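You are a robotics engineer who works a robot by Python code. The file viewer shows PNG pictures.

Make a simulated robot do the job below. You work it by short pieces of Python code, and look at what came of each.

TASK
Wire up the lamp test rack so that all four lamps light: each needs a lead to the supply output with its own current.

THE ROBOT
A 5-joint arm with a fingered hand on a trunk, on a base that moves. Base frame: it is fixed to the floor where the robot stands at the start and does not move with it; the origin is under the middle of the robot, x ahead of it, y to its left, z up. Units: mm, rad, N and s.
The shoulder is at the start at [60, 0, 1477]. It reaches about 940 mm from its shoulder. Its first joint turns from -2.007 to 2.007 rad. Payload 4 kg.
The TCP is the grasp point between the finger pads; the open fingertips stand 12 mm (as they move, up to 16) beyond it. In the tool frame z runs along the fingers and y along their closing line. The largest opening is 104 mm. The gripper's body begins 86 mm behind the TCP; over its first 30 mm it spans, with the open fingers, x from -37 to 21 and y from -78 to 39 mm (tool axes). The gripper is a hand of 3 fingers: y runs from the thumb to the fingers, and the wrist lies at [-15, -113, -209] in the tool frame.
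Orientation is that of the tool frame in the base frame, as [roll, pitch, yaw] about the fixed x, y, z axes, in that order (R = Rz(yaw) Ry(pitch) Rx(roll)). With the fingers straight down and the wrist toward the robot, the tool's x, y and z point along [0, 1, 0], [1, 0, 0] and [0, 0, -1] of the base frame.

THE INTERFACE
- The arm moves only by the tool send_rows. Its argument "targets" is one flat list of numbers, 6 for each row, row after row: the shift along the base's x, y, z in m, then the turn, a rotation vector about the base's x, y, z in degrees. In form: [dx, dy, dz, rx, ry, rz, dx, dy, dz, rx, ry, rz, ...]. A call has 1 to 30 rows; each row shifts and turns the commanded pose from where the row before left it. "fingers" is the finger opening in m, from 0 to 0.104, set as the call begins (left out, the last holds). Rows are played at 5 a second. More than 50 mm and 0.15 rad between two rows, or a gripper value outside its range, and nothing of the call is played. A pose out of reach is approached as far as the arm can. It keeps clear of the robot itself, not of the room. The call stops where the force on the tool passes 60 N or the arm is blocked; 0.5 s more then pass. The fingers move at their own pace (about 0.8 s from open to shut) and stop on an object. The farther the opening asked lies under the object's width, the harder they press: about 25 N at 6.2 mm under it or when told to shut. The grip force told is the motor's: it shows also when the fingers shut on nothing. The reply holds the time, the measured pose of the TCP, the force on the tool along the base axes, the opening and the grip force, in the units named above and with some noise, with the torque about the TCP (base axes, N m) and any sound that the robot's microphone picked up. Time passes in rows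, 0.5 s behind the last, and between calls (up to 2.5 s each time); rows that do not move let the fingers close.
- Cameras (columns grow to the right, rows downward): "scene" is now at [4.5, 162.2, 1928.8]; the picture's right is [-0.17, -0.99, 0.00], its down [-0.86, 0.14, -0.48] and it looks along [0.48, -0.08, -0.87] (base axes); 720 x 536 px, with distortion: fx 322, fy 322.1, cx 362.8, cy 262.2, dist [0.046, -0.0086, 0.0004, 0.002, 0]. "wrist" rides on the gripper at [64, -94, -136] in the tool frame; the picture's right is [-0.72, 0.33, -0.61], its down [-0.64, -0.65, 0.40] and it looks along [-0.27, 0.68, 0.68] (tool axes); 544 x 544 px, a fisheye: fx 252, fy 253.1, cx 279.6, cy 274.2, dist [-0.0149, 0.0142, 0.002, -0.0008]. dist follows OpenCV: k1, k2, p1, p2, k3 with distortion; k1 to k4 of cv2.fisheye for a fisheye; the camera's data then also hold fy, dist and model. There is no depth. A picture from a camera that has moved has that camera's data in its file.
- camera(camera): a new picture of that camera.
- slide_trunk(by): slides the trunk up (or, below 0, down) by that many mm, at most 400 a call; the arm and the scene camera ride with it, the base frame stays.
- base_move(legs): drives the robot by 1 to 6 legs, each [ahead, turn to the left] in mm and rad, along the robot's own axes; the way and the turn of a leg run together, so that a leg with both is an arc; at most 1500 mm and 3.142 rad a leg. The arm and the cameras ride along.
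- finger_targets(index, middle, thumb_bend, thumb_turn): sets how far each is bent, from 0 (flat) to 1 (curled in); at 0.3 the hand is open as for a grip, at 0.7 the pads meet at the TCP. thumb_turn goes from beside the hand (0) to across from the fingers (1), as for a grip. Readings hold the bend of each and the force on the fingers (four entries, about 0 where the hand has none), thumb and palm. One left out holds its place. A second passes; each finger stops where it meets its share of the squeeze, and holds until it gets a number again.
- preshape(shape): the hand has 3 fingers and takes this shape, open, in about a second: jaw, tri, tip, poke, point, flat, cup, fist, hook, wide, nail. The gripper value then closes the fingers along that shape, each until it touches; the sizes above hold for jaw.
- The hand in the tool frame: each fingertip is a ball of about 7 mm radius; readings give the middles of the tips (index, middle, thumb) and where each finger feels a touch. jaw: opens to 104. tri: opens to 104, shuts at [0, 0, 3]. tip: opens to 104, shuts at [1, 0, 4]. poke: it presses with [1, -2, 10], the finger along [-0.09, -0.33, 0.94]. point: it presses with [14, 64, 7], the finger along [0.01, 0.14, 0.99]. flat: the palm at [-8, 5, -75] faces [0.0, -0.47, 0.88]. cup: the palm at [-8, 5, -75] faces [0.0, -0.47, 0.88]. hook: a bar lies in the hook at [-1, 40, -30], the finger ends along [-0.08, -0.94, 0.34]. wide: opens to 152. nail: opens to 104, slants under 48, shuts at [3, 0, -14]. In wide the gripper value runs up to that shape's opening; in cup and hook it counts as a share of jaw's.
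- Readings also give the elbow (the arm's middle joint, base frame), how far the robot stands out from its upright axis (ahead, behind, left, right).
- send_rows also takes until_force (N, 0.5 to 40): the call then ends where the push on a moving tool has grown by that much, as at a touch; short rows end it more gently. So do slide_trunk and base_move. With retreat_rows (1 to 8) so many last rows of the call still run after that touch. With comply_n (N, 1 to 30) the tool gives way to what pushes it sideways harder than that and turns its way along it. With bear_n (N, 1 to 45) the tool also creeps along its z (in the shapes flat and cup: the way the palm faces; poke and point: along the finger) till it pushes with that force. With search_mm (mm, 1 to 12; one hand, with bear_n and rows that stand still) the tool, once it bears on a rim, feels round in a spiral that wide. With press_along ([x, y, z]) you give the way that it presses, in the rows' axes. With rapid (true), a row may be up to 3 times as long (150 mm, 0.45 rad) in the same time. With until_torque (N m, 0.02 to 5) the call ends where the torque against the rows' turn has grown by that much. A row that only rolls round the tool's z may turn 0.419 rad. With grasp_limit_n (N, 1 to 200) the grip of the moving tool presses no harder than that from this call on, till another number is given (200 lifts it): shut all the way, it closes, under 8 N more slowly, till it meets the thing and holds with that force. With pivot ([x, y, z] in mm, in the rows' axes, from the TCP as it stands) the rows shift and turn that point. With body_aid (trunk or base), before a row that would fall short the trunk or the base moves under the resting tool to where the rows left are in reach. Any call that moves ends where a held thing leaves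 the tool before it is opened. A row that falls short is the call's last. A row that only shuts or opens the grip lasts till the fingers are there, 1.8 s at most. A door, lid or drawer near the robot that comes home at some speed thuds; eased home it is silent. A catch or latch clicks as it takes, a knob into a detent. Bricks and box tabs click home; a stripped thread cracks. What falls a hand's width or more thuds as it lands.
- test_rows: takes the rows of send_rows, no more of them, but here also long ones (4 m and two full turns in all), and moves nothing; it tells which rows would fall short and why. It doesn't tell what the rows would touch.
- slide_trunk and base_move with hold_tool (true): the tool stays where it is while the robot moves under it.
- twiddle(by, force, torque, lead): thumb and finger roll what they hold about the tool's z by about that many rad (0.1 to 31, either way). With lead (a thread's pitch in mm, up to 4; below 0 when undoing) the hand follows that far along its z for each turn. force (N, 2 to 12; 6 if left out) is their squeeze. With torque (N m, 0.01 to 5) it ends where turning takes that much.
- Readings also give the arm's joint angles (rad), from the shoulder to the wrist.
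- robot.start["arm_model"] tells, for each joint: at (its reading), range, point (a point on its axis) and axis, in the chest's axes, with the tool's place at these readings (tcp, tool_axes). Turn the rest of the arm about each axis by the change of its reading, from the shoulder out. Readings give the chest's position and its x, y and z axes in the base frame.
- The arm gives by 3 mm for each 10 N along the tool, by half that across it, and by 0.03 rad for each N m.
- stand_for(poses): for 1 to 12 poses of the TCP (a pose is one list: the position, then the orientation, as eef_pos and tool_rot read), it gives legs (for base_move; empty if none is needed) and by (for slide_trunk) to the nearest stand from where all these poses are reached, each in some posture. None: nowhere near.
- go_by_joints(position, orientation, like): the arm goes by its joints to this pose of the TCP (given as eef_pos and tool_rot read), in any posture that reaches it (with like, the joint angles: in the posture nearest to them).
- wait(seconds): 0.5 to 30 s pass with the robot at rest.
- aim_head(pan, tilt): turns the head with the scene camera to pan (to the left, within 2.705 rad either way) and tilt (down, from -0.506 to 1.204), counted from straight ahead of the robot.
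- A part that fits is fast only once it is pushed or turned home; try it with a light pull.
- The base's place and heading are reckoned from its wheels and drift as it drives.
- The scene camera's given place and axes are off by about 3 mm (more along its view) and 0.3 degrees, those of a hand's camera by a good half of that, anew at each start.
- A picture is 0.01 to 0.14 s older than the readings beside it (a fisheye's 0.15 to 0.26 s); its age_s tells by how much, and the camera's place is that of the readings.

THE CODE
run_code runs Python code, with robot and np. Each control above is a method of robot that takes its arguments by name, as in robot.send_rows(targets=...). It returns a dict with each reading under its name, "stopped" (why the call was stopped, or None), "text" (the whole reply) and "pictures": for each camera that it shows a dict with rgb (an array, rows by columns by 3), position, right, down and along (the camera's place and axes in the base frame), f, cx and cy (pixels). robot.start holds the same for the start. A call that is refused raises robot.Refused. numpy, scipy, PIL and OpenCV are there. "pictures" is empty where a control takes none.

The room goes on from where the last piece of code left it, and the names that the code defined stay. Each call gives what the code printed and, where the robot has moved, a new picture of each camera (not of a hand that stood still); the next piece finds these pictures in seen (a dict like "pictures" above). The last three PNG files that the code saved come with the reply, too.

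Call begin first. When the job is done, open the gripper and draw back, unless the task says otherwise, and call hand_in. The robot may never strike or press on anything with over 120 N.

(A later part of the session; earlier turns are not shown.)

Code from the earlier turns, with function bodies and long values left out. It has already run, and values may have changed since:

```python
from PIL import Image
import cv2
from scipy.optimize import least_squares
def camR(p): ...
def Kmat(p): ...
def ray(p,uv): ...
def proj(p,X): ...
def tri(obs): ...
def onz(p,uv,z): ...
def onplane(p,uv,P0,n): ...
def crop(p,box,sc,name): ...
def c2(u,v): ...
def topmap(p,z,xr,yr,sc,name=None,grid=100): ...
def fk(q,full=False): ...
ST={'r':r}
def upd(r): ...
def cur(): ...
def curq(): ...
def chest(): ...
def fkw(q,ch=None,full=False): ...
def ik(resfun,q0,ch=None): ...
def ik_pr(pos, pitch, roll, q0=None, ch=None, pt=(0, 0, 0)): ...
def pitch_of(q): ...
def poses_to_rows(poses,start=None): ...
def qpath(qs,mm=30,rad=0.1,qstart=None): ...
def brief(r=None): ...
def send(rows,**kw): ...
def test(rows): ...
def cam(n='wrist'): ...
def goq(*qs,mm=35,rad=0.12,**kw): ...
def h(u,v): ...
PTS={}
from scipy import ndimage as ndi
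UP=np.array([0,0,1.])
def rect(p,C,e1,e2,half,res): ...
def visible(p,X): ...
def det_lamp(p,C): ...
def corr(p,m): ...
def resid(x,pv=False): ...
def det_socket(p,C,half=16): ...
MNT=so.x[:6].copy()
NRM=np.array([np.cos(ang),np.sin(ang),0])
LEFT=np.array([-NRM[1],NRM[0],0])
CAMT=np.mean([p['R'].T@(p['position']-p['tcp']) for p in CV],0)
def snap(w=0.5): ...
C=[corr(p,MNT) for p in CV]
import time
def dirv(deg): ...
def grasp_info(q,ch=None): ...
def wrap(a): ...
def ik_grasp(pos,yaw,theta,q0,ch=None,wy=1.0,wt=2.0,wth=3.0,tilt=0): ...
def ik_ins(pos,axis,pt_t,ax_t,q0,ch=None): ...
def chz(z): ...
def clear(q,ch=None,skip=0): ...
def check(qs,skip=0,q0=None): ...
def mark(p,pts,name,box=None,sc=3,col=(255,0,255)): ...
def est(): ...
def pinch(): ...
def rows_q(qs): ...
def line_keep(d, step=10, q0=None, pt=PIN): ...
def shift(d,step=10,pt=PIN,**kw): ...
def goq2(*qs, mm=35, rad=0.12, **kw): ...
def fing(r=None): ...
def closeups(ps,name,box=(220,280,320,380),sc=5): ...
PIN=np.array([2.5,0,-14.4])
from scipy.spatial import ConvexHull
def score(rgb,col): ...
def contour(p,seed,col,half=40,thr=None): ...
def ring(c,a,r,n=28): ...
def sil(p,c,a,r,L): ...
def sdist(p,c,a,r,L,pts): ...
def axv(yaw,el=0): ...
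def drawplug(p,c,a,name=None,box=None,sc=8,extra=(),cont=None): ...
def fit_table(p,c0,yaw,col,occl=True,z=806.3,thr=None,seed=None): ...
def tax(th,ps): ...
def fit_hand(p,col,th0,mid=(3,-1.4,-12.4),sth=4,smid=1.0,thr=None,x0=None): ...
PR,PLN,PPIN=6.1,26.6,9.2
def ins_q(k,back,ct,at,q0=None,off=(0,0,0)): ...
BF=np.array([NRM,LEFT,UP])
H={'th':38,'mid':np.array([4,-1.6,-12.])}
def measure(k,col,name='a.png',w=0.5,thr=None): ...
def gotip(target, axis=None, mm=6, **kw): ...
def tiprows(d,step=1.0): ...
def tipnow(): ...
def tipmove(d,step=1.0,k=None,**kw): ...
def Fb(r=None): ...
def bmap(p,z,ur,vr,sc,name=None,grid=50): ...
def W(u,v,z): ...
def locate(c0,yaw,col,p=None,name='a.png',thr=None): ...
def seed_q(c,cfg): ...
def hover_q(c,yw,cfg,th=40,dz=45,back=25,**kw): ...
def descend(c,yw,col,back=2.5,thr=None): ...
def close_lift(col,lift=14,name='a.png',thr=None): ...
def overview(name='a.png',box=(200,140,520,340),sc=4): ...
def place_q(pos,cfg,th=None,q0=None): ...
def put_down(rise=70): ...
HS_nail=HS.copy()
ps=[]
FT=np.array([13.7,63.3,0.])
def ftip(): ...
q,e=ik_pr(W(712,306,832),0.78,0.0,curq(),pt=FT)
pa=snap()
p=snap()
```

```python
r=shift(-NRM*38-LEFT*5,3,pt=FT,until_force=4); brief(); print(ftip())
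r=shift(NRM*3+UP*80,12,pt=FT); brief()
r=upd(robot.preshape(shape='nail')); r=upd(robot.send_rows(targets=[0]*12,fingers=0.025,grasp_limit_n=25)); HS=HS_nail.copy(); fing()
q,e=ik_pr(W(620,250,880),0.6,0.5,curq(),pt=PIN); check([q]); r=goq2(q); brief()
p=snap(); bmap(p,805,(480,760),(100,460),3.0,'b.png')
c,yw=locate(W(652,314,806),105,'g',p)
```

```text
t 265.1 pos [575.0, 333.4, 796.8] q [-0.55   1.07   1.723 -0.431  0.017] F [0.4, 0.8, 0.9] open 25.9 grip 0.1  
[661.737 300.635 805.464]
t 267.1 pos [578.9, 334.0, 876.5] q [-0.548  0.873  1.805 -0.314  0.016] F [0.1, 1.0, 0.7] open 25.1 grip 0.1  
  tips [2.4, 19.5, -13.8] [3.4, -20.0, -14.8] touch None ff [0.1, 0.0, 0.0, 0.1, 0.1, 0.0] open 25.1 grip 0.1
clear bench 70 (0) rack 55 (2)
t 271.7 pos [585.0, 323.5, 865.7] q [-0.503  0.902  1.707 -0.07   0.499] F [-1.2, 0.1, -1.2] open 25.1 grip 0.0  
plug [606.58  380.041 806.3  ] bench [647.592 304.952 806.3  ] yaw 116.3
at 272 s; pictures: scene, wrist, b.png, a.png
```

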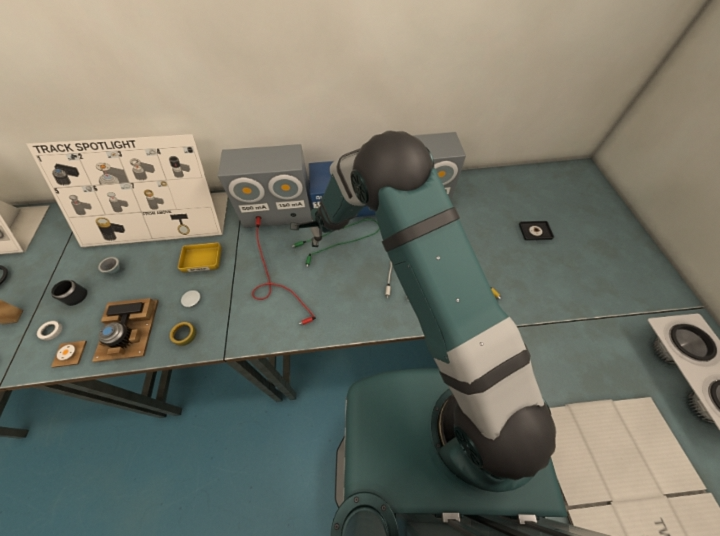

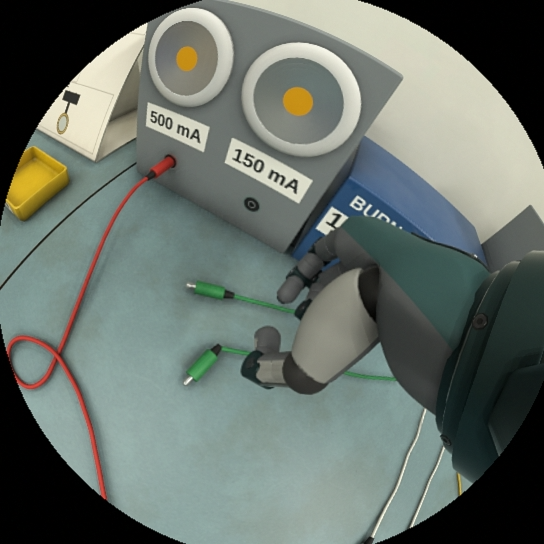

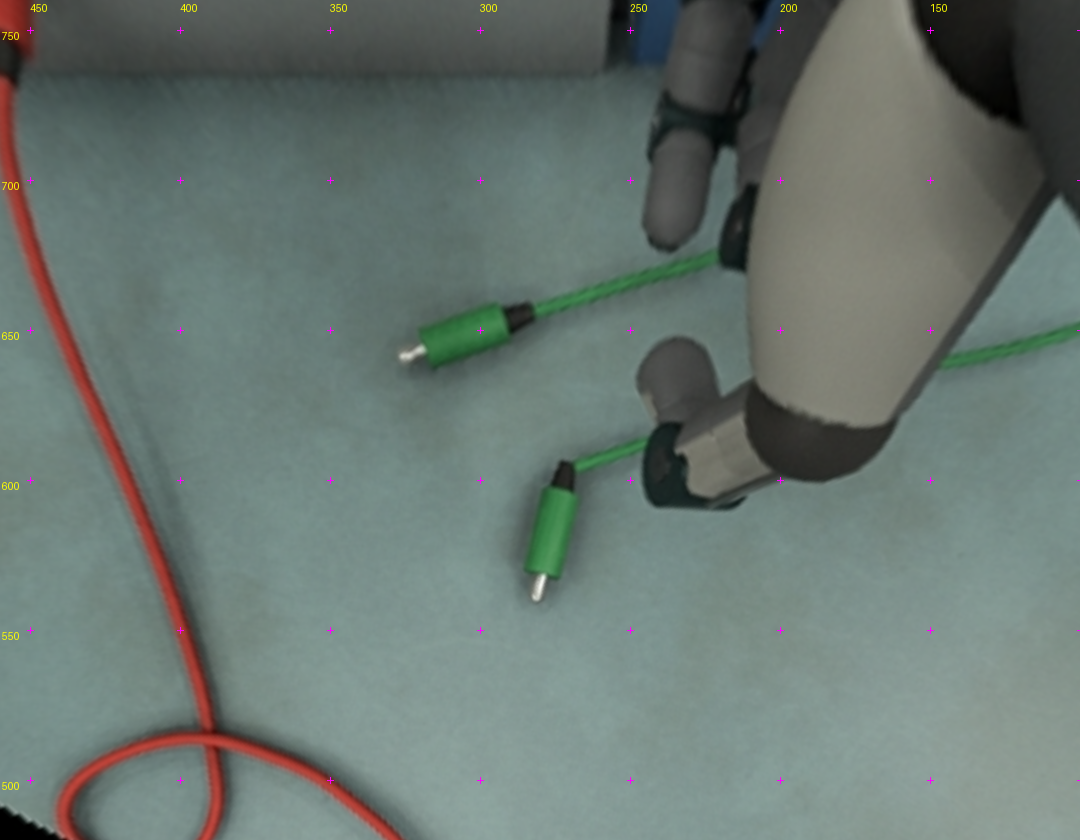

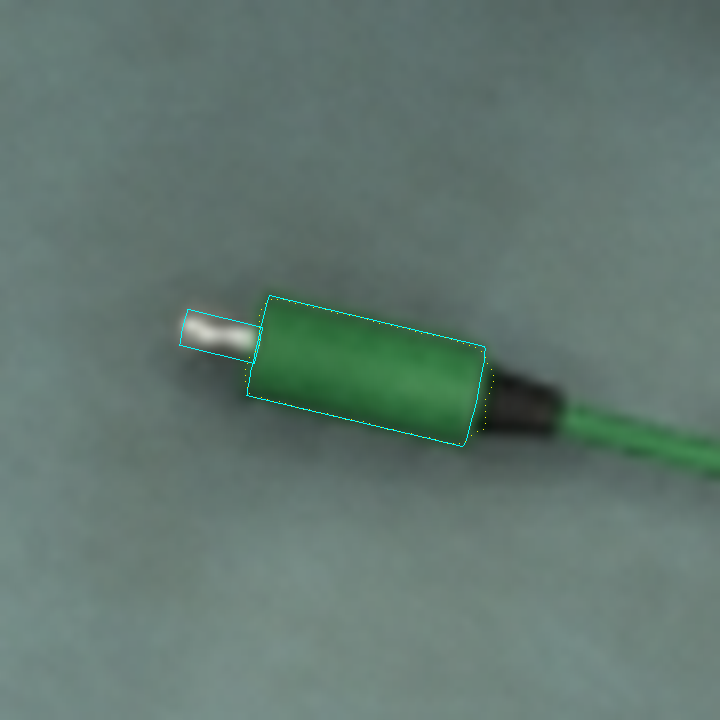

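```python
qh=hover_q(c,yw,1,th=39,wth=8,dz=40,back=10); check([qh]); r=goq2(qh,fingers=0.027); brief()
c,yw=descend(c,yw,'g',back=2); close_lift('g')
```

```text
grasp q [-0.544  1.1    1.65  -0.513  0.919] {'yaw': 81.7, 'theta': 38.7, 'ytilt': 0.5}
clear bench 34 (5) rack 31 (2)
t 273.5 pos [613.5, 378.9, 834.6] q [-0.546  1.1    1.648 -0.506  0.92 ] F [-0.2, 0.1, 0.0] open 27.5 grip 0.0  
plug [605.215 380.117 806.3  ] bench [646.245 305.19  806.3  ] yaw 117.0
corr [-3.022 -1.194  0.   ] {'yaw': np.float64(82.03973340113339), 'theta': np.float64(39.1594567009906), 'ytilt': np.float64(0.18539273808492038)}
t 277.9 pos [604.4, 382.0, 796.8] q [-0.555  1.196  1.6   -0.56   0.93 ] F [1.3, -0.3, 0.8] open 27.8 grip 0.1 STOP: stopped in row 9: the force on the tool changed by as much as was asked; the commanded pose now lies on the row's line, as far along as the tool got
  tips [1.9, 20.9, -14.5] [1.9, -22.0, -14.5] touch [None, [-11.5, 15.0, -22.6], None] ff [0.0, 1.0, 0.0, 0.0, 0.1, 0.2] open 27.8 grip 0.1
pinch [603.356 375.027 808.875]
t 280.6 pos [605.2, 381.8, 795.7] q [-0.557  1.197  1.597 -0.56   0.93 ] F [-0.49, -0.02, 2.56] open 20.6 grip 4.3  
  tips [1.6, 18.7, -13.9] [3.1, -13.9, -15.6] touch [[-1.6, 19.2, -10.3], [-11.0, 13.4, -22.5], [1.5, -14.6, -8.4]] ff [1.7, 0.4, 0.0, 0.0, 1.0, 0.1] open 20.6 grip 4.3
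t 281.7 pos [606.0, 384.2, 807.2] q [-0.557  1.166  1.618 -0.55   0.932] F [-0.4, 0.4, 0.2] open 16.7 grip 3.4  
  tips [4.1, 16.0, -14.7] [3.4, -13.1, -16.1] touch None ff [0.4, 0.0, 0.0, 0.1, 0.4, 0.0] open 16.7 grip 3.4
t 283.8 pos [606.1, 383.1, 808.5] q [-0.557  1.164  1.62  -0.548  0.932] F [0.17, -0.15, -0.46] open 11.4 grip 10.7  
  tips [3.1, 12.3, -12.4] [3.5, -10.6, -15.3] touch [[2.5, 8.8, -14.5], None, [3.4, -5.5, -14.1]] ff [7.2, 0.1, 0.1, 0.0, 7.2, 0.0] open 11.4 grip 10.7
hand [  7.822   0.603 -11.089] [39.464 -2.937]
at 284 s; pictures: scene, wrist, a.png, b.png
```

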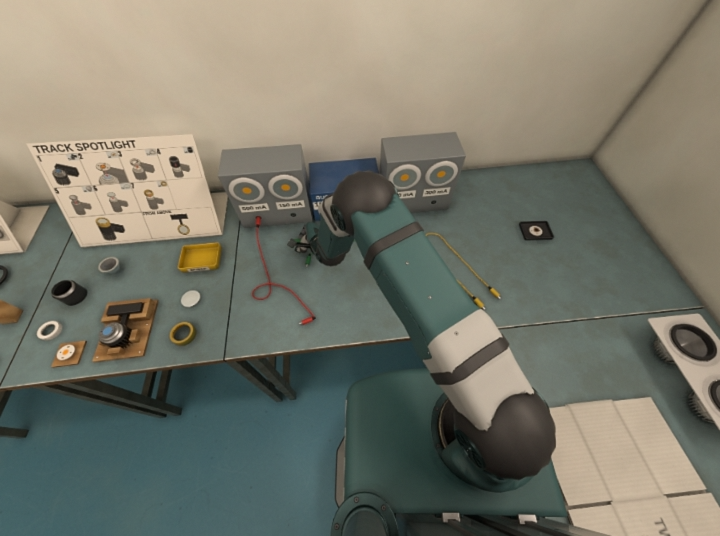

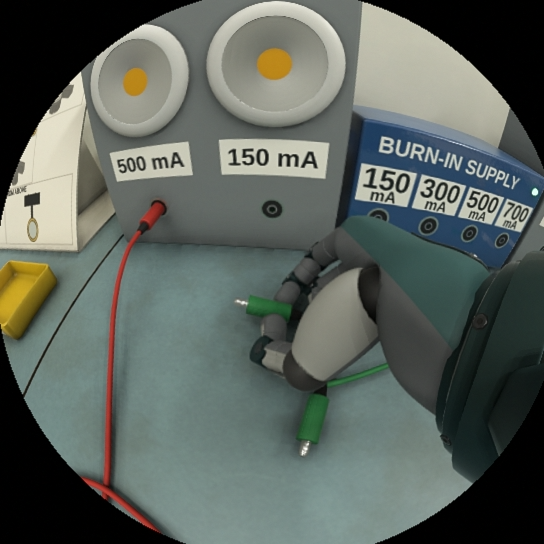

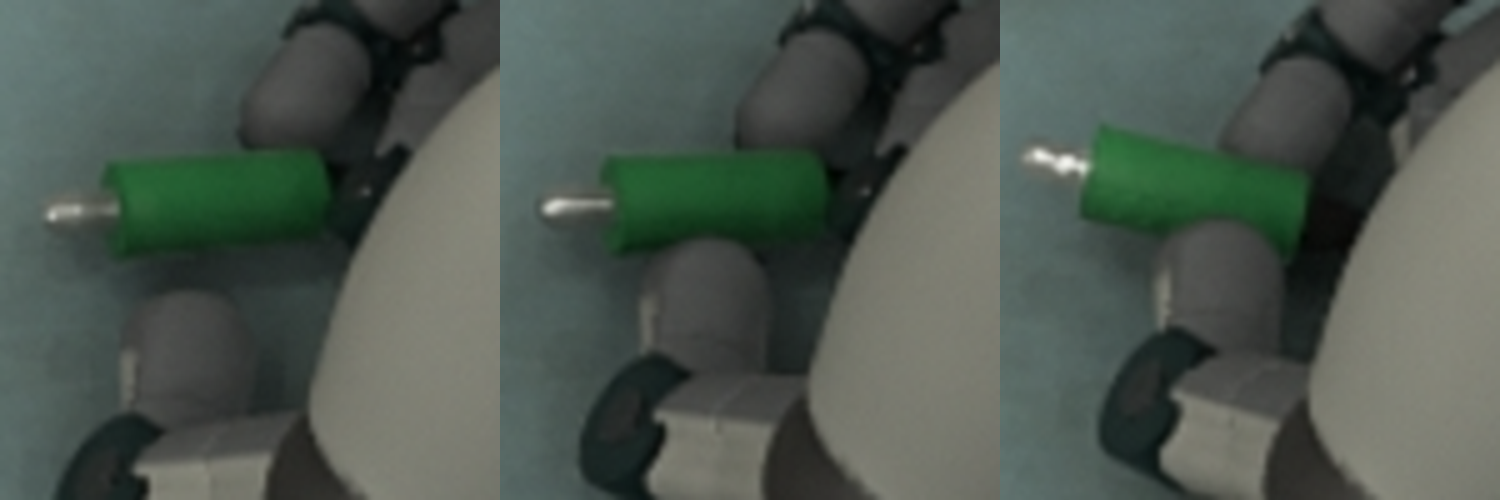

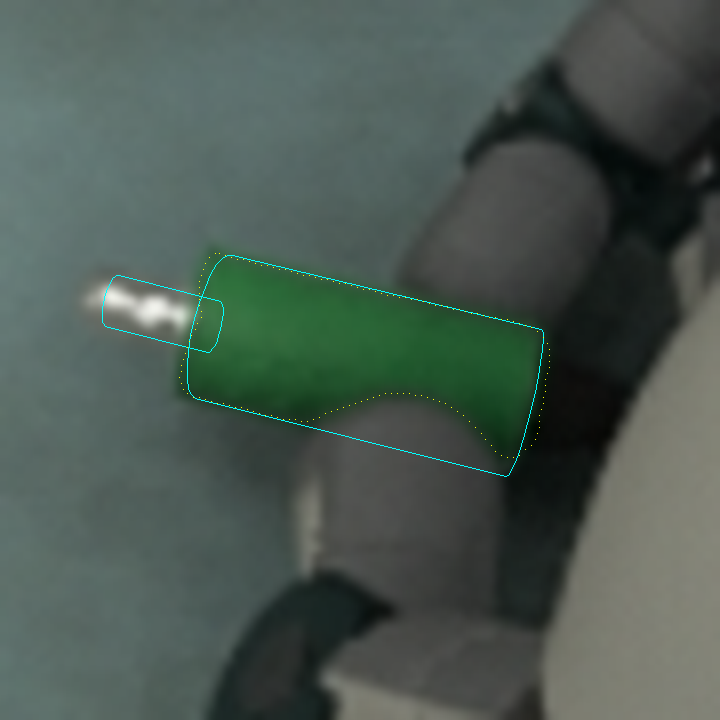

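```python
p=snap(); ct,at,an,cont=fit_hand(p,'g',35,mid=H['mid'],sth=40); print(ct,an)
r=shift([0,0,-16],2,until_force=1.8,grasp_limit_n=8); brief(); fing(); print(pinch())
r=upd(robot.send_rows(targets=[0,0,0.001,0,0,0]+[0]*12,fingers=0.025)); r=shift([0,0,16],6)
c,yw=locate(pinch(),88,'g')
```

```text
[  8.488   0.275 -11.116] [31.786 -8.988]
t 287.1 pos [605.0, 383.8, 795.7] q [-0.557  1.199  1.595 -0.56   0.932] F [0.4, 0.5, 1.2] open 11.9 grip 4.6 STOP: stopped in row 8: the force on the tool changed by as much as was asked; the commanded pose now lies on the row's line, as far along as the tool got
  tips [3.1, 12.3, -12.4] [3.6, -11.4, -16.1] touch [[1.2, 11.6, -12.9], None, [4.3, -4.9, -14.6]] ff [4.5, 0.0, 0.1, 0.1, 3.2, 0.0] open 11.9 grip 4.6
[603.808 376.845 808.187]
plug [602.231 383.638 806.3  ] bench [643.703 309.042 806.3  ] yaw 103.9
at 290 s; pictures: scene, wrist, a.png
```

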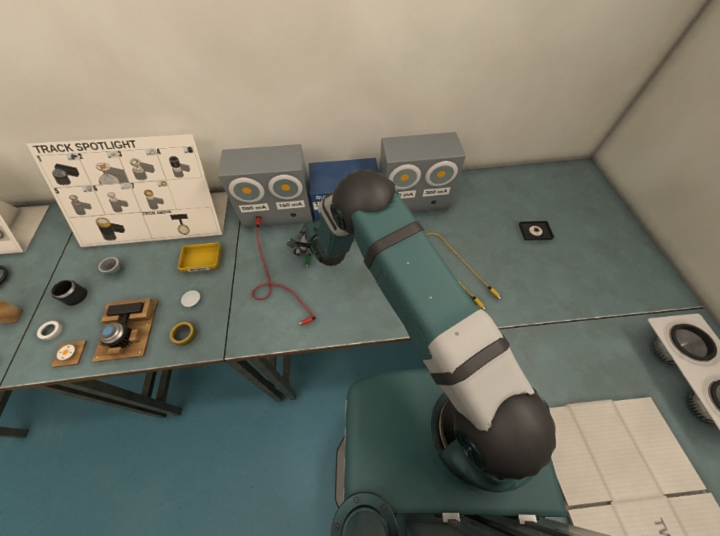

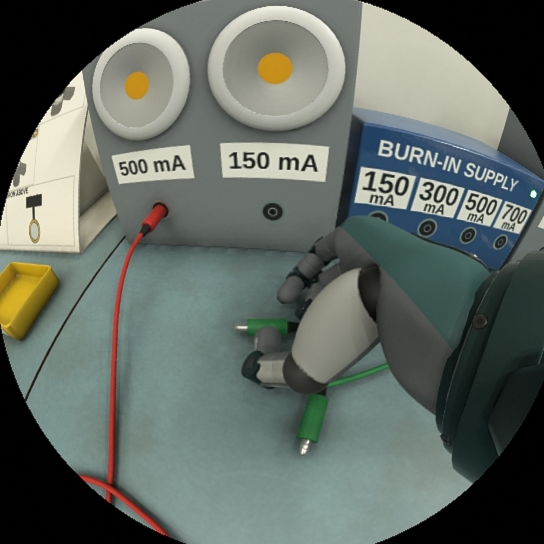

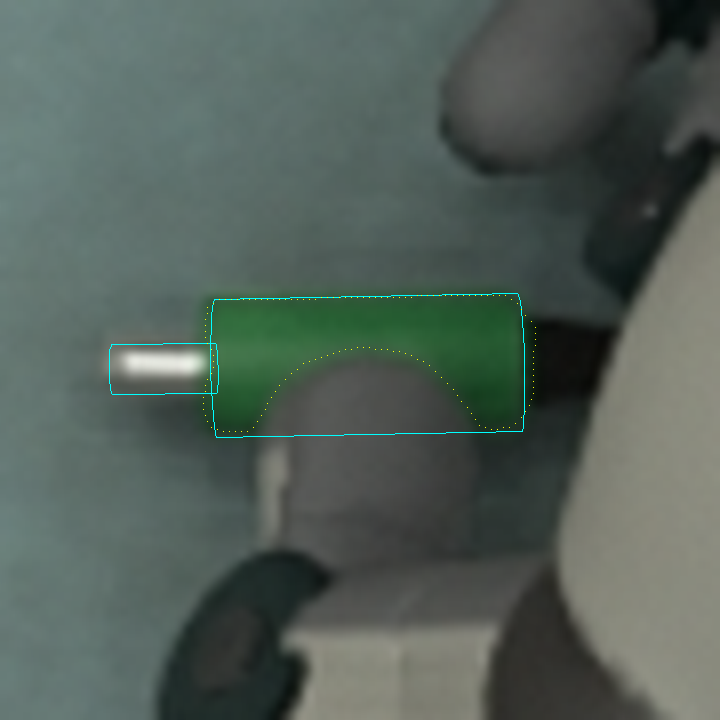

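```python
def close_lift(col,lift=14,name='a.png',thr=None):
    r=upd(robot.send_rows(targets=[0]*6*3,bear_n=2.5,press_along=[0,0,-1])); pa=snap(0)
    r=upd(robot.send_rows(targets=[0]*6*5,fingers=0,grasp_limit_n=5,bear_n=2.5,press_along=[0,0,-1])); brief(); fing()
    for g in (7,9):
        if r['opening']>13:
            r=upd(robot.send_rows(targets=[0]*6*5,fingers=0,grasp_limit_n=g,bear_n=1.5,press_along=[0,0,-1])); brief(); fing()
    pb=snap(0)
    H['th']=grasp_info(curq())['theta']-1.5
    r=shift([0,0,lift],4); brief(); fing()
    if not r['stopped']:
        for g in (12,22):
            r=upd(robot.send_rows(targets=[0]*6*4,fingers=0,grasp_limit_n=g))
        brief(); fing()
    pc=snap(); closeups([pa,pb,pc],name,box=(230,270,330,370),sc=5)
    ct,at,an,cont=fit_hand(pc,col,H['th'],mid=H['mid'],thr=thr); H.update(ct=ct,at=at); print('hand',ct,an)
    drawplug(pc,pc['tcp']+pc['R']@ct,pc['R']@at,'b.png',cont=cont)
def score(rgb,col):
    a=rgb.astype(np.float32); R,G,B=a[...,0],a[...,1],a[...,2]; S=R+G+B+30
    if col=='r': return (R-(G+B)/2)/S, 0.14
    if col=='g': return (G-(R+B)/2)/S, 0.15
    if col=='y': return ((R+G)/2-B)/S, 0.16
    if col=='w': return (R-0.25*G-0.0*B)/255, 0.47
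q,e=ik_grasp(pinch(),yw,37,curq(),wt=6,wth=8); goq2(q)
c,yw=descend(c,yw,'g',back=1.5); close_lift('g')
```

```text
plug [601.894 383.701 806.3  ] bench [643.376 309.145 806.3  ] yaw 103.5
corr [-0.43   0.279  0.   ] {'yaw': np.float64(84.01681495300319), 'theta': np.float64(36.62308444597822), 'ytilt': np.float64(0.026426999622019356)}
t 293.9 pos [602.3, 387.0, 795.1] q [-0.564  1.187  1.585 -0.506  0.888] F [-0.1, -0.4, 1.1] open 25.0 grip 0.1 STOP: stopped in row 10: the force on the tool changed by as much as was asked; the commanded pose now lies on the row's line, as far along as the tool got
  tips [1.9, 20.4, -14.4] [0.7, -20.2, -15.4] touch [None, [-12.5, 8.6, -23.0], None] ff [0.0, 1.6, 0.0, 0.0, 0.0, 0.0] open 25.0 grip 0.1
pinch [601.517 380.677 808.515]
t 296.2 pos [602.7, 388.1, 794.2] q [-0.564  1.189  1.585 -0.506  0.888] F [-0.09, -0.2, 2.14] open 13.7 grip 4.7  
  tips [3.7, 13.1, -14.6] [2.8, -13.6, -15.6] touch [[0.3, 9.8, -14.6], [-12.7, 8.0, -24.4], [2.4, -8.8, -13.0]] ff [1.9, 0.3, 0.0, 0.1, 2.3, 0.0] open 13.7 grip 4.7
t 297.7 pos [602.4, 388.3, 794.3] q [-0.564  1.189  1.585 -0.508  0.888] F [-0.27, -0.13, 1.47] open 12.1 grip 2.8  
  tips [3.7, 13.1, -14.6] [3.1, -11.9, -15.6] touch [[1.1, 10.4, -12.8], None, [3.9, -5.8, -14.0]] ff [3.1, 0.0, 0.0, 0.0, 2.3, 0.1] open 12.1 grip 2.8
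t 298.9 pos [602.6, 387.3, 809.1] q [-0.564  1.154  1.607 -0.496  0.89 ] F [-0.1, -0.3, -0.2] open 12.0 grip 3.0  
  tips [3.7, 13.1, -14.6] [2.7, -12.8, -16.1] touch [[2.3, 8.4, -15.3], None, [3.8, -5.6, -13.9]] ff [1.4, 0.0, 0.1, 0.0, 1.5, 0.0] open 12.0 grip 3.0
t 300.6 pos [602.5, 387.4, 808.9] q [-0.565  1.154  1.607 -0.496  0.89 ] F [0.06, 0.0, -0.12] open 10.4 grip 9.4  
  tips [2.6, 11.9, -14.2] [2.8, -10.9, -15.1] touch [[3.2, 7.7, -15.2], None, [3.7, -5.4, -14.5]] ff [7.1, 0.0, 0.0, 0.1, 7.2, 0.0] open 10.4 grip 9.4
hand [  5.529   0.089 -12.376] [37.128 -3.895]
at 301 s; pictures: scene, wrist, a.png, b.png
```

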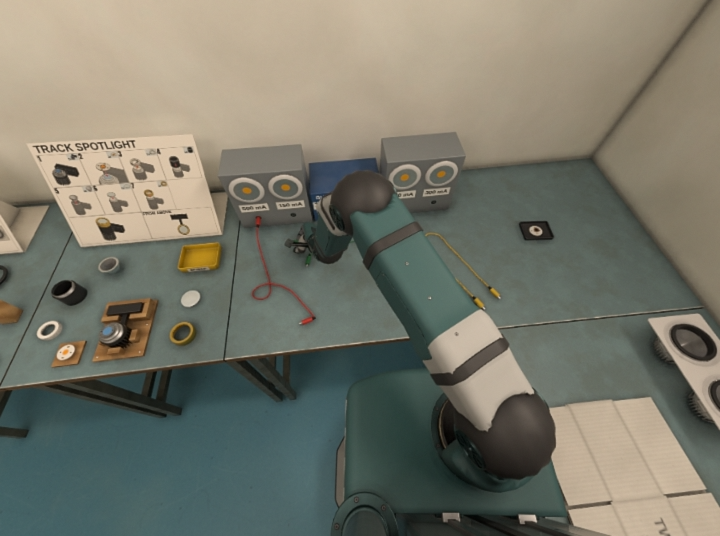

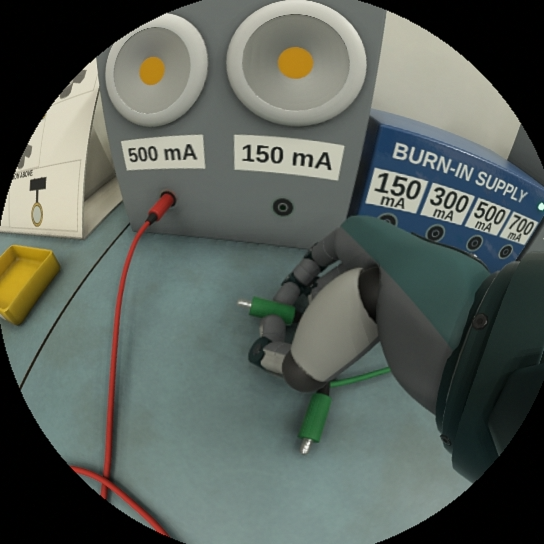

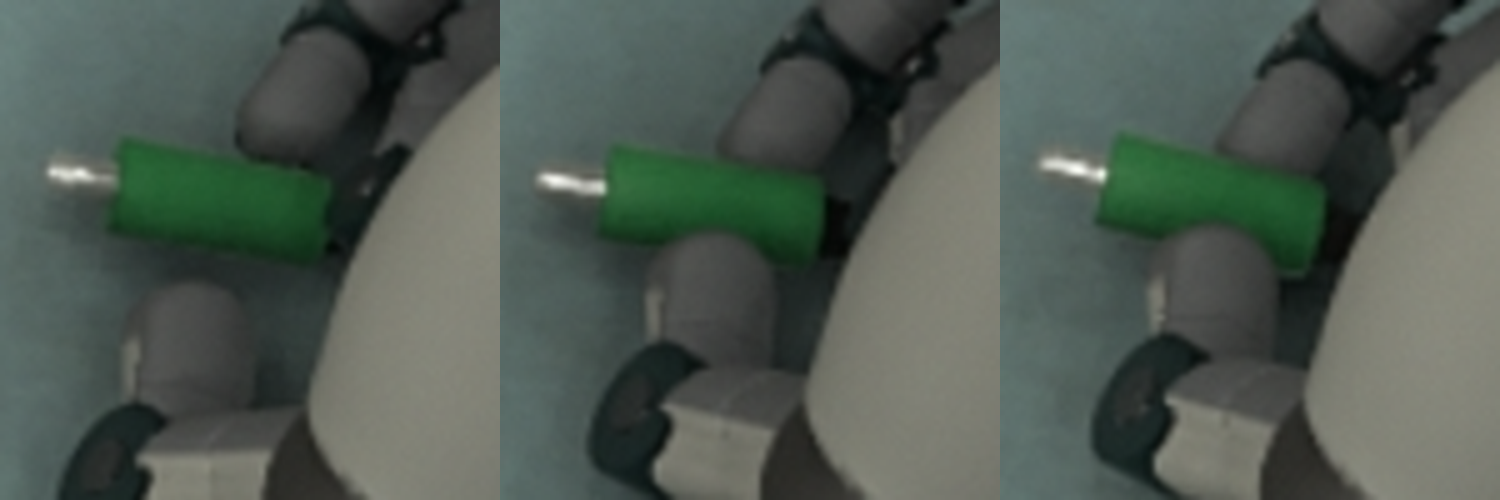

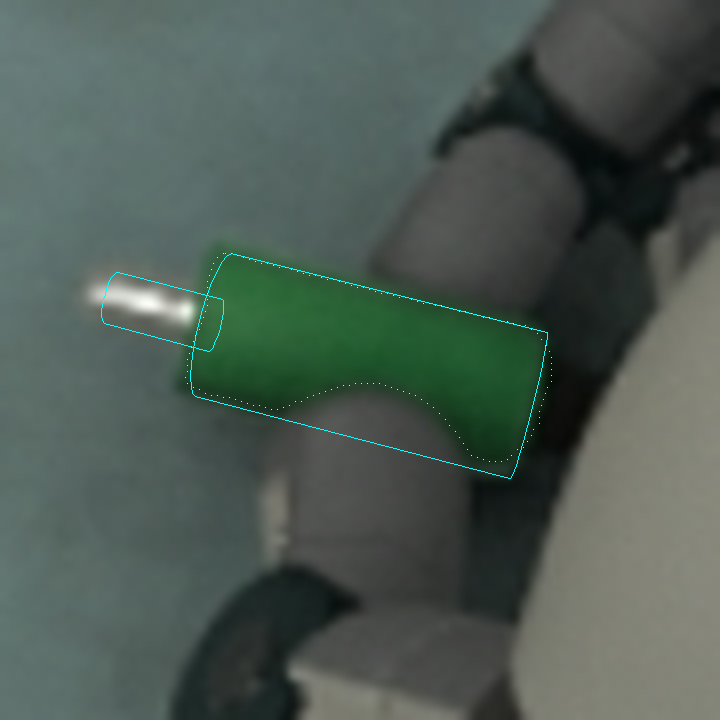

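```python
pa=snap()
r=shift([0,0,-18],2,until_force=2.5); brief(); fing(); print(pinch())
r=upd(robot.send_rows(targets=[0]*6*5,bear_n=4,press_along=[0,0,-1])); brief(); fing(); print(pinch(),grasp_info(curq()))
pb=snap(); c,yw,cont=fit_table(pb,pinch()[:2],90,'g'); a=axv(np.radians(yw)); ct=pb['R'].T@(c-pb['tcp']); at=pb['R'].T@a
print('table fit',ct,np.degrees([np.arctan2(at[2],at[0]),np.arcsin(at[1])])); drawplug(pb,c,a,'b.png',cont=cont)
r=shift([0,0,16],4); brief(); fing(); pc=snap()
closeups([pa,pb,pc],'a.png',box=(232,280,312,345),sc=7)
for x in (pa,pb,pc): print(fit_hand(x,'g',36,mid=(3.4,1,-14.8),sth=2)[0::2])
```

```text
t 303.9 pos [602.6, 386.7, 794.0] q [-0.564  1.189  1.588 -0.51   0.888] F [-0.1, -0.5, 1.3] open 10.2 grip 12.8 STOP: stopped in row 9: the force on the tool changed by as much as was asked; the commanded pose now lies on the row's line, as far along as the tool got
  tips [2.6, 11.9, -14.2] [2.9, -11.3, -16.6] touch [[2.4, 8.5, -14.0], None, [4.5, -5.3, -13.9]] ff [11.6, 0.1, 0.0, 0.0, 10.3, 0.0] open 10.2 grip 12.8
[601.012 380.144 807.127]
t 305.1 pos [600.1, 386.4, 793.7] q [-0.565  1.189  1.588 -0.511  0.89 ] F [0.04, -0.09, 2.82] open 9.9 grip 22.2  
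  tips [5.9, 10.5, -15.2] [3.6, -10.2, -15.7] touch [[6.1, 7.4, -14.6], None, [4.7, -7.1, -12.9]] ff [17.0, 0.0, 0.1, 0.0, 20.2, 0.0] open 9.9 grip 22.2
[599.618 380.235 807.135] {'yaw': np.float64(84.01680818589554), 'theta': np.float64(36.63627287650133), 'ytilt': np.float64(0.0423276340404246)}
table fit [  6.722   1.497 -11.628] [36.566 -4.188]
t 306.8 pos [601.7, 385.3, 810.0] q [-0.564  1.148  1.618 -0.501  0.888] F [-0.8, 0.9, 0.0] open 9.4 grip 9.7  
  tips [2.5, 11.8, -13.5] [3.7, -11.3, -16.0] touch [[3.1, 7.6, -15.5], None, [4.1, -5.0, -14.9]] ff [8.4, 0.1, 0.0, 0.0, 8.3, 0.0] open 9.4 grip 9.7
(array([  5.534,  -0.02 , -12.575]), array([36.714, -4.018]))
(array([  6.956,   0.971, -12.317]), array([36.375, -4.209]))
(array([  6.291,   0.745, -12.333]), array([36.582,  2.737]))
at 307 s; pictures: scene, wrist, b.png, a.png
```

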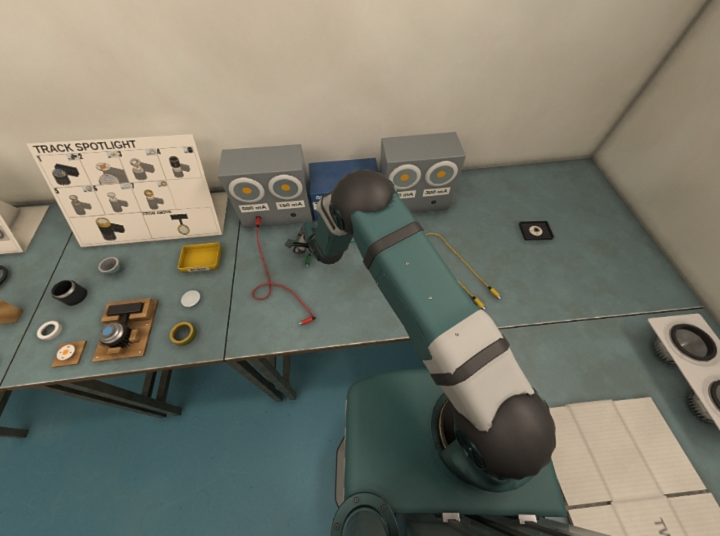

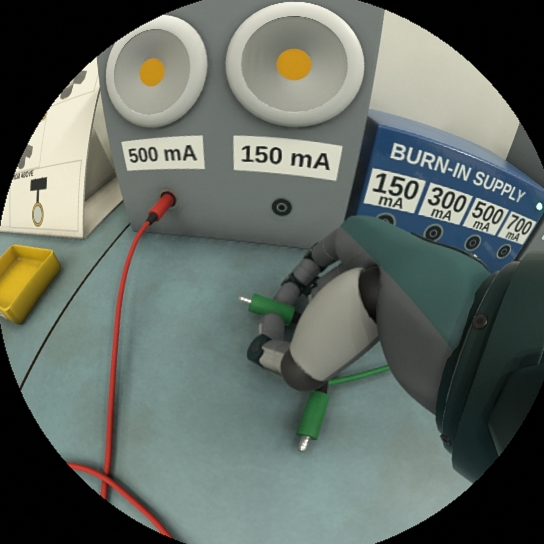

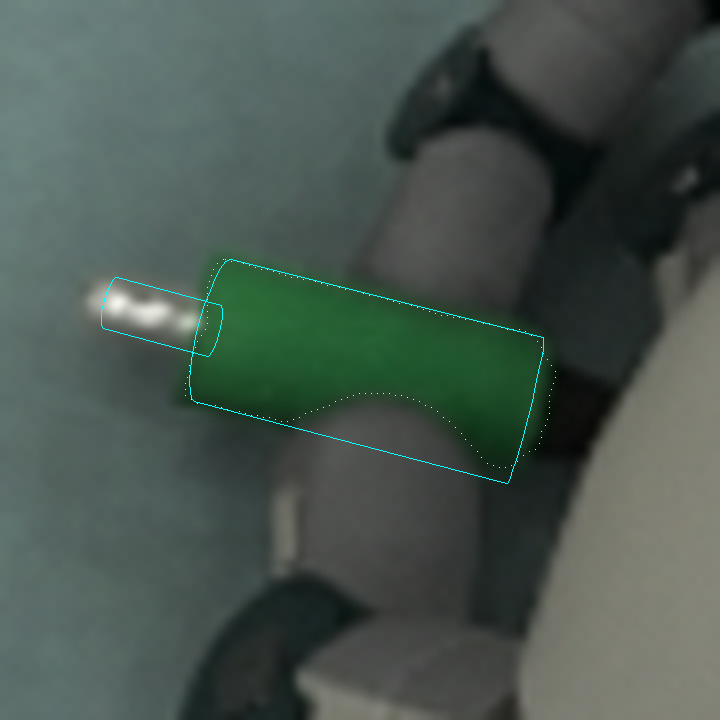

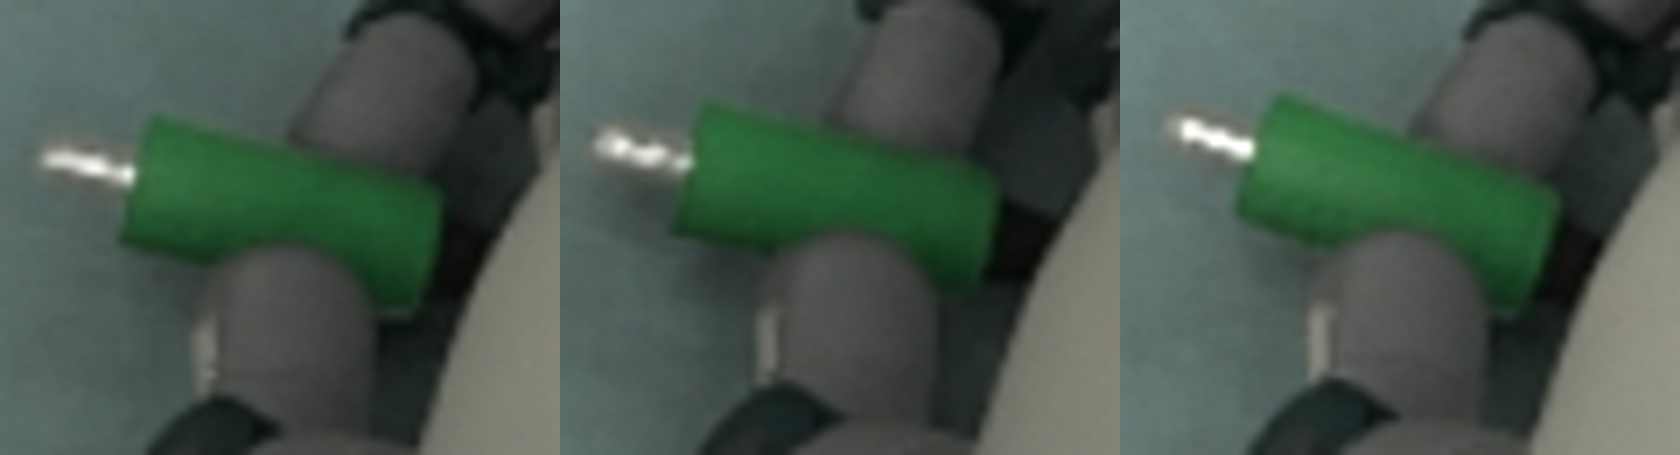

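```python
def chan(rgb,col):
    a=rgb.astype(np.float32); R,G,B=a[...,0],a[...,1],a[...,2]
    return {'r':R-(G+B)/2,'g':G-B,'y':(R+G)/2-B,'w':0.6*R+0.2*G+0.2*B}[col]
def hull_sd(uv,pts):
    E=ConvexHull(uv,qhull_options='QJ').equations.astype(np.float32); return (pts@E[:,:2].T+E[:,2]).max(1)
def fine(p,col,c0,a0,mkpose,x0,prior,steps,occ=None,r=None,L=None,name=None,sig=None):
    uv0=proj(p,c0)[0]; uvh,_=sil(p,c0,a0,PR,PLN); lo=np.floor(uvh.min(0)-7).astype(int); hi=np.ceil(uvh.max(0)+8).astype(int)
    I=chan(p['rgb'],col)[lo[1]:hi[1],lo[0]:hi[0]]; h_,w_=I.shape; k=2
    yy,xx=np.mgrid[:h_*k,:w_*k]; pts=np.c_[(xx.ravel()+0.5)/k-0.5+lo[0],(yy.ravel()+0.5)/k-0.5+lo[1]].astype(np.float32)
    y1,x1=np.mgrid[:h_,:w_]; p1=np.c_[x1.ravel()+lo[0],y1.ravel()+lo[1]].astype(np.float32)
    sd0=hull_sd(uvh,p1).reshape(h_,w_)
    out=sd0>3.2; idx=ndi.distance_transform_edt(~out,return_distances=False,return_indices=True); B=cv2.GaussianBlur(I[idx[0],idx[1]],(0,0),1.0)
    Wt=(sd0<3.2).astype(np.float32)
    if occ is not None:
        for (u,v,rad) in occ: Wt[np.hypot(x1+lo[0]-u,y1+lo[1]-v)<rad]=0
    # blank out pin and relief
    for cc,rr,LL in ((c0+a0*(PLN/2+4),2.3,11),(c0-a0*(PLN/2+4.5),3.6,11)):
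        if col=='w' or LL==11 and rr==2.3:
            uvp,_=sil(p,cc,a0,rr,LL); Wt[hull_sd(uvp,p1).reshape(h_,w_)<1.0]=0
    Bk=cv2.resize(B,None,fx=k,fy=k,interpolation=cv2.INTER_LINEAR)
    def down(A,s_): return cv2.resize(cv2.GaussianBlur(A.reshape(h_*k,w_*k).astype(np.float32),(0,0),s_*k),(w_,h_),interpolation=cv2.INTER_AREA)
    sm=lambda d:np.clip(0.5-d*1.6,0,1)
    def model(x):
        c,a,r_,L_=mkpose(x[:-1]); s_=x[-1]
        f_,b_=c+a*L_/2,c-a*L_/2; uf,ub=proj(p,ring(f_,a,r_,24)),proj(p,ring(b_,a,r_,24))
        m=sm(hull_sd(np.vstack([uf,ub]),pts)); cap=np.zeros_like(m)
        if a@(p['position']-f_)>0: cap=sm(hull_sd(uf,pts))
        elif -a@(p['position']-b_)>0: cap=sm(hull_sd(ub,pts))
        cap=np.minimum(cap,m); side=m-cap
        A,Bb=proj(p,np.array([f_,b_])); e=(A-Bb)/np.linalg.norm(A-Bb); n=np.array([-e[1],e[0]]); wd=np.abs((uf-A)@n).max()
        s=np.clip(((pts-(A+Bb)/2)@n)/wd,-1,1); t=((pts-(A+Bb)/2)@e)/np.linalg.norm(A-Bb)*2
        basis=[side,side*s,side*s*s,side*s**3,side*t,side*t*s,side*t*t,cap]
        M=np.stack([down(b,s_).ravel() for b in basis],1); bg=down((1-m)*Bk.ravel(),s_).ravel()
        w=Wt.ravel(); y=(I.ravel()-bg)*w; Mw=M*w[:,None]
        reg=np.zeros((1,8)); reg[0,7]=1; reg[0,0]=-0.7
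        co=np.linalg.lstsq(np.vstack([Mw,reg]),np.r_[y,0],rcond=None)[0]
        return (M@co+bg).reshape(h_,w_),co
    amp=abs(model(np.r_[x0,0.9])[1][0])
    def res(z):
        x=xs0+z*st; pr,_=model(x); return np.r_[((pr-I)*Wt).ravel()/(0.10*amp),prior(x[:-1]),(x[-1]-0.9)/0.3]
    xs0=np.r_[x0,0.9]; st=np.r_[steps,0.1]
    def jac(z):
        return np.stack([(res(z+0.5*np.eye(len(z))[i])-res(z-0.5*np.eye(len(z))[i])) for i in range(len(z))],1)
    so=least_squares(res,np.zeros(len(xs0)),jac=jac,loss='soft_l1',max_nfev=14); x=xs0+so.x*st
    if name:
        pr,_=model(x); T=lambda A:cv2.resize(np.clip(A/amp*180+40,0,255).astype(np.uint8),None,fx=6,fy=6,interpolation=cv2.INTER_NEAREST)
        Image.fromarray(np.hstack([T(I),T(pr),T((I-pr)*Wt*2+amp/2)])).save(name)
    return x,np.sqrt(np.mean(so.fun[:-1]**2))
def thumb_occ(p):
    t=p['tcp']+p['R']@p['tips'][2]; uv=proj(p,t)[0]; return [(uv[0],uv[1],17.5),(uv[0],uv[1]+10,18)]
def fine_table(p,col,c,yw,free_size=False,free_el=False,occ=None,name=None):
    mk=lambda x:(np.r_[x[:2],806.2],axv(x[2],x[3]),x[4],x[5])
    pri=lambda x:np.r_[x[3]/(1 if free_el else 0.003),(x[4]-PR)/(5 if free_size else 0.1),(x[5]-PLN)/(5 if free_size else 0.1)]
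    x,e=fine(p,col,np.r_[c[:2],806.2],axv(np.radians(yw)),mk,np.r_[c[:2],np.radians(yw),0,PR,PLN],pri,[.2,.2,.02,.03,.1,.2],occ,name=name)
    print(x[:2],np.degrees(x[2:4]),'r,L,sig',x[4:],'rms',round(e,2)); return x
PLN=27.5
t0=time.time()
for P in (pa,pc,seen['wrist']):
    P=P if 'tcp' in P else corr(P,MNT)
    c2_,y2_,_=fit_table(P,W(585,276,806)[:2],174,'g'); x=fine_table(P,'g',c2_,y2_,True,False,name='a.png')
for i in (0,2,4):
    c2_,y2_,_=fit_table(C[i],(439,104),-173,'w'); x=fine_table(C[i],'w',c2_,y2_,True,False,name='b.png')
for i in (0,1,5,6):
    c2_,y2_,_=fit_table(C[i],(452.5,234),-113,'r'); x=fine_table(C[i],'r',c2_,y2_,True,False,name='c.png')
print(time.time()-t0)
```

```text
[543.29  344.925] [173.464   0.012] r,L,sig [ 6.217 28.036  1.282] rms 0.17
[543.894 345.273] [173.396  -0.016] r,L,sig [ 6.197 28.212  1.255] rms 0.17
[544.573 345.22 ] [173.434  -0.014] r,L,sig [ 6.2   26.845  1.279] rms 0.16
[439.337 103.915] [-187.665   -0.006] r,L,sig [ 6.233 27.078  0.41 ] rms 0.11
[439.808 105.019] [-187.564    0.01 ] r,L,sig [ 6.377 27.779  0.294] rms 0.12
[437.992 105.49 ] [-187.584    0.005] r,L,sig [ 6.276 25.539  0.21 ] rms 0.2
[452.199 233.571] [-114.896    0.006] r,L,sig [ 6.134 27.296  1.226] rms 0.07
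[453.829 233.732] [-114.732    0.005] r,L,sig [ 6.237 27.509  1.273] rms 0.11
[452.102 234.516] [-115.042    0.005] r,L,sig [ 6.198 27.616  1.2  ] rms 0.08
[452.394 233.802] [-114.926    0.003] r,L,sig [ 6.022 28.211  1.273] rms 0.07
8.654368877410889
at 307 s; pictures: a.png, b.png, c.png
```

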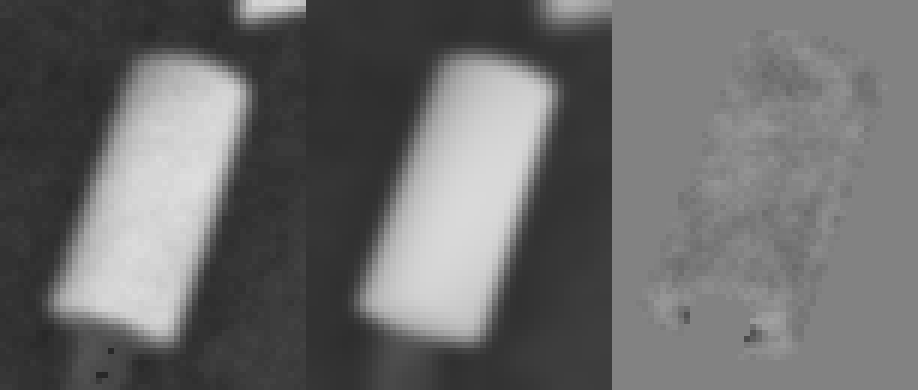

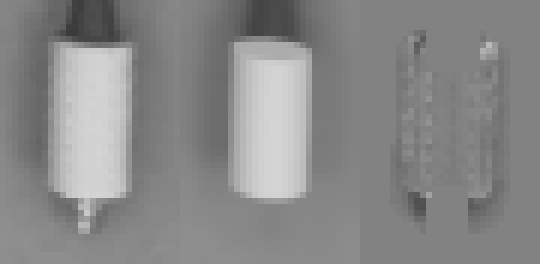

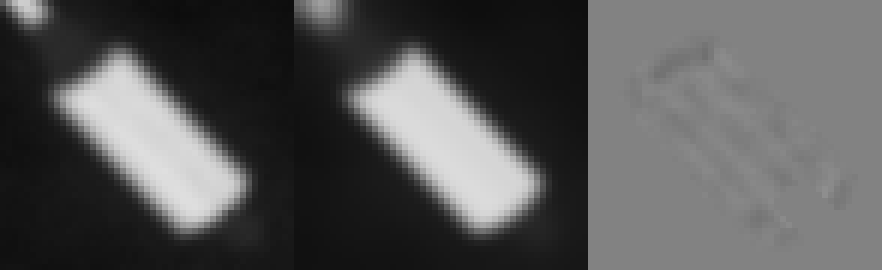

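```python
PR,PLN,PPIN=6.2,27.9,9.3; TIPL=PLN/2+PPIN
for P in (pa,pc):
    c2_,y2_,_=fit_table(P,W(585,276,806)[:2],174,'g'); x=fine_table(P,'g',c2_,y2_,False,True)
for i in (1,5):
    c2_,y2_,_=fit_table(C[i],(452.5,234),-113,'r'); x=fine_table(C[i],'r',c2_,y2_,False,True)
def fine_hand(p,col,th0=None,mid=None,sth=12,name=None,thr=None):
    th0=H['th'] if th0 is None else th0; mid=H['mid'] if mid is None else np.array(mid,float)
    ct,at,an,cont=fit_hand(p,col,th0,mid=mid,thr=thr)
    mk=lambda x:(p['tcp']+p['R']@x[:3],p['R']@tax(x[3],x[4]),PR,PLN)
    ray_=(mid-CAMT)/np.linalg.norm(mid-CAMT)
    def pri(x):
        a=tax(x[3],x[4]); d=mid-x[:3]; d=d-a*(d@a); return np.r_[(d@ray_)/0.5,(np.degrees(x[3])-th0)/sth]
    x=np.r_[ct,np.radians(an)]
    for it in range(2):
        c0,a0,_,_=mk(x); x,e=fine(p,col,c0,a0,mk,x[:5],pri,[.25,.25,.25,.03,.03],thumb_occ(p),name=name)
    return x[:3],tax(x[3],x[4]),np.degrees(x[3:5]),e
for P in (pa,pb,pc):
    o=fine_hand(P,'g',36,(3.4,1,-14.8),name='a.png'); print(o[0],o[2],o[3])
drawplug(pc,pc['tcp']+pc['R']@o[0],pc['R']@o[1],'b.png')
P=H['p']; o=fine_hand(P,'r',38,(2,-2,-9.5),name='c.png'); print('seated red: axis L,U',np.degrees(np.arcsin(BF@P['R']@o[1]))[1:],o[2])
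```

```text
[543.3   344.929] [173.504  -0.059] r,L,sig [ 6.219 27.938  1.266] rms 0.16
[544.031 345.272] [173.659  -1.719] r,L,sig [ 6.2   27.922  1.245] rms 0.16
[453.73  233.564] [-114.752    0.243] r,L,sig [ 6.226 27.902  1.279] rms 0.1
[452.138 234.59 ] [-115.203   -0.655] r,L,sig [ 6.201 27.871  1.196] rms 0.08
[  6.509   0.108 -12.141] [ 25.947 -11.379] 0.1231009875862131
[  8.011   0.401 -12.915] [ 22.742 -15.003] 0.1258450365084325
[  6.788   0.971 -12.124] [32.484 -0.033] 0.1388041076598955
seated red: axis L,U [-5.549  8.63 ] [30.953  1.759]
at 307 s; pictures: a.png, b.png, c.png
```

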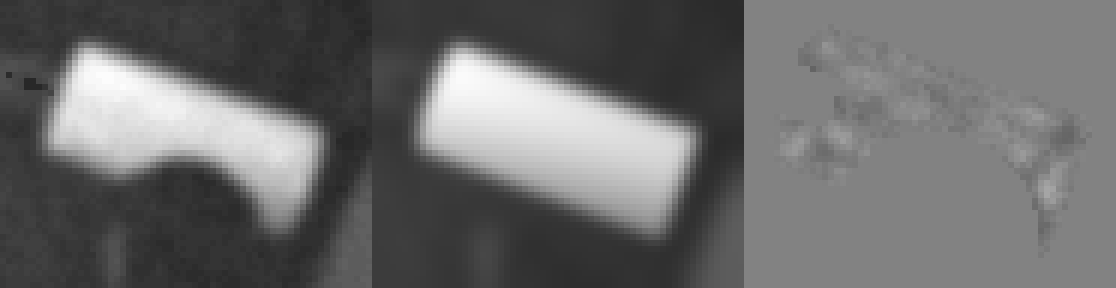

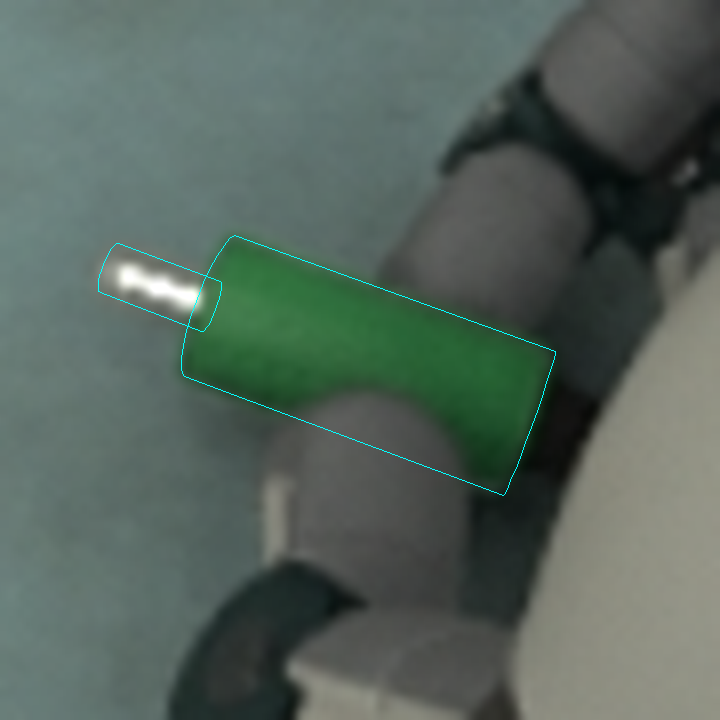

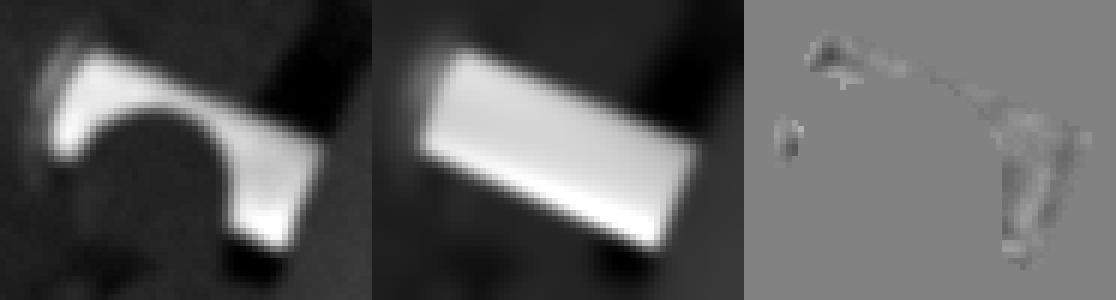

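```python
def touchmid():
    t=ST['r'].get('touch')
    if t and t[0] is not None and t[2] is not None: return (np.array(t[0])+np.array(t[2]))/2
    return None
def avgmid(n=3):
    ms=[]
    for i in range(n):
        upd(robot.wait(seconds=0.5)); m=touchmid()
        if m is not None: ms.append(m)
    if ms: H['mid']=np.mean(ms,0)
    return H['mid']
def measure(k,col,name='a.png',w=0.5,thr=None,sth=12):
    p=snap(w); ct,at,an,e=fine_hand(p,col,sth=sth,thr=thr)
    c=p['tcp']+p['R']@ct; a=p['R']@at; tip=c+a*TIPL
    uv,sc,X=det_socket(p,PTS[k],6)
    H.update(ct=ct,at=at,p=p,tip=tip,sock=X,a=a,k=k,an=an)
    print('hand',ct,an,round(e,2),'| tip-sock',BF@(tip-X),'| sockdet',BF@(X-PTS[k]),round(float(sc),2),'| axis L,U',np.degrees(np.arcsin(BF@a))[1:],'| cam-face',round((PTS[k]-p['position'])@NRM,1))
    u,v=proj(p,c+a*14)[0]
    if name: drawplug(p,c,a,name,box=(int(u)-55,int(v)-45,int(u)+55,int(v)+45),sc=8,extra=[X])
    return p
H.update(ct=o[0]*0+np.array([6.8,1,-12.1]),at=tax(np.radians(33),0),th=33)
q1=line_keep(UP*55-NRM*15,100)[-1]
q5=ins_q('L150',50,H['ct'],H['at'],np.array([-0.56,1.2,1.3,0.1,2.5]),off=(0,0,20)); print(q5)
check([q1,q5]); r=goq2(q1,q5,mm=15,rad=0.08); brief(); fing(); print(avgmid())
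p=measure('L150','g'); overview('b.png')
```

```text
[-0.61   1.043  1.503  0.08   2.494]
clear bench 11 (5) rack 39 (2)
t 312.8 pos [619.7, 403.9, 856.3] q [-0.611  1.047  1.501  0.08   2.492] F [-0.5, -0.4, 0.2] open 9.4 grip 9.7  
  tips [2.5, 11.8, -13.5] [3.2, -11.0, -16.0] touch [[2.6, 8.6, -15.4], None, [4.4, -4.9, -14.1]] ff [8.3, 0.0, 0.0, 0.0, 8.2, 0.0] open 9.4 grip 9.7
[  3.45    1.533 -15.1  ]
hand [  5.883   1.199 -11.339] [35.982 -2.308] 0.18 | tip-sock [-49.652   2.64   18.038] | sockdet [ 0.    2.75 -0.5 ] 0.95 | axis L,U [3.803 0.214] | cam-face 93.5
at 316 s; pictures: scene, wrist, a.png, b.png
```

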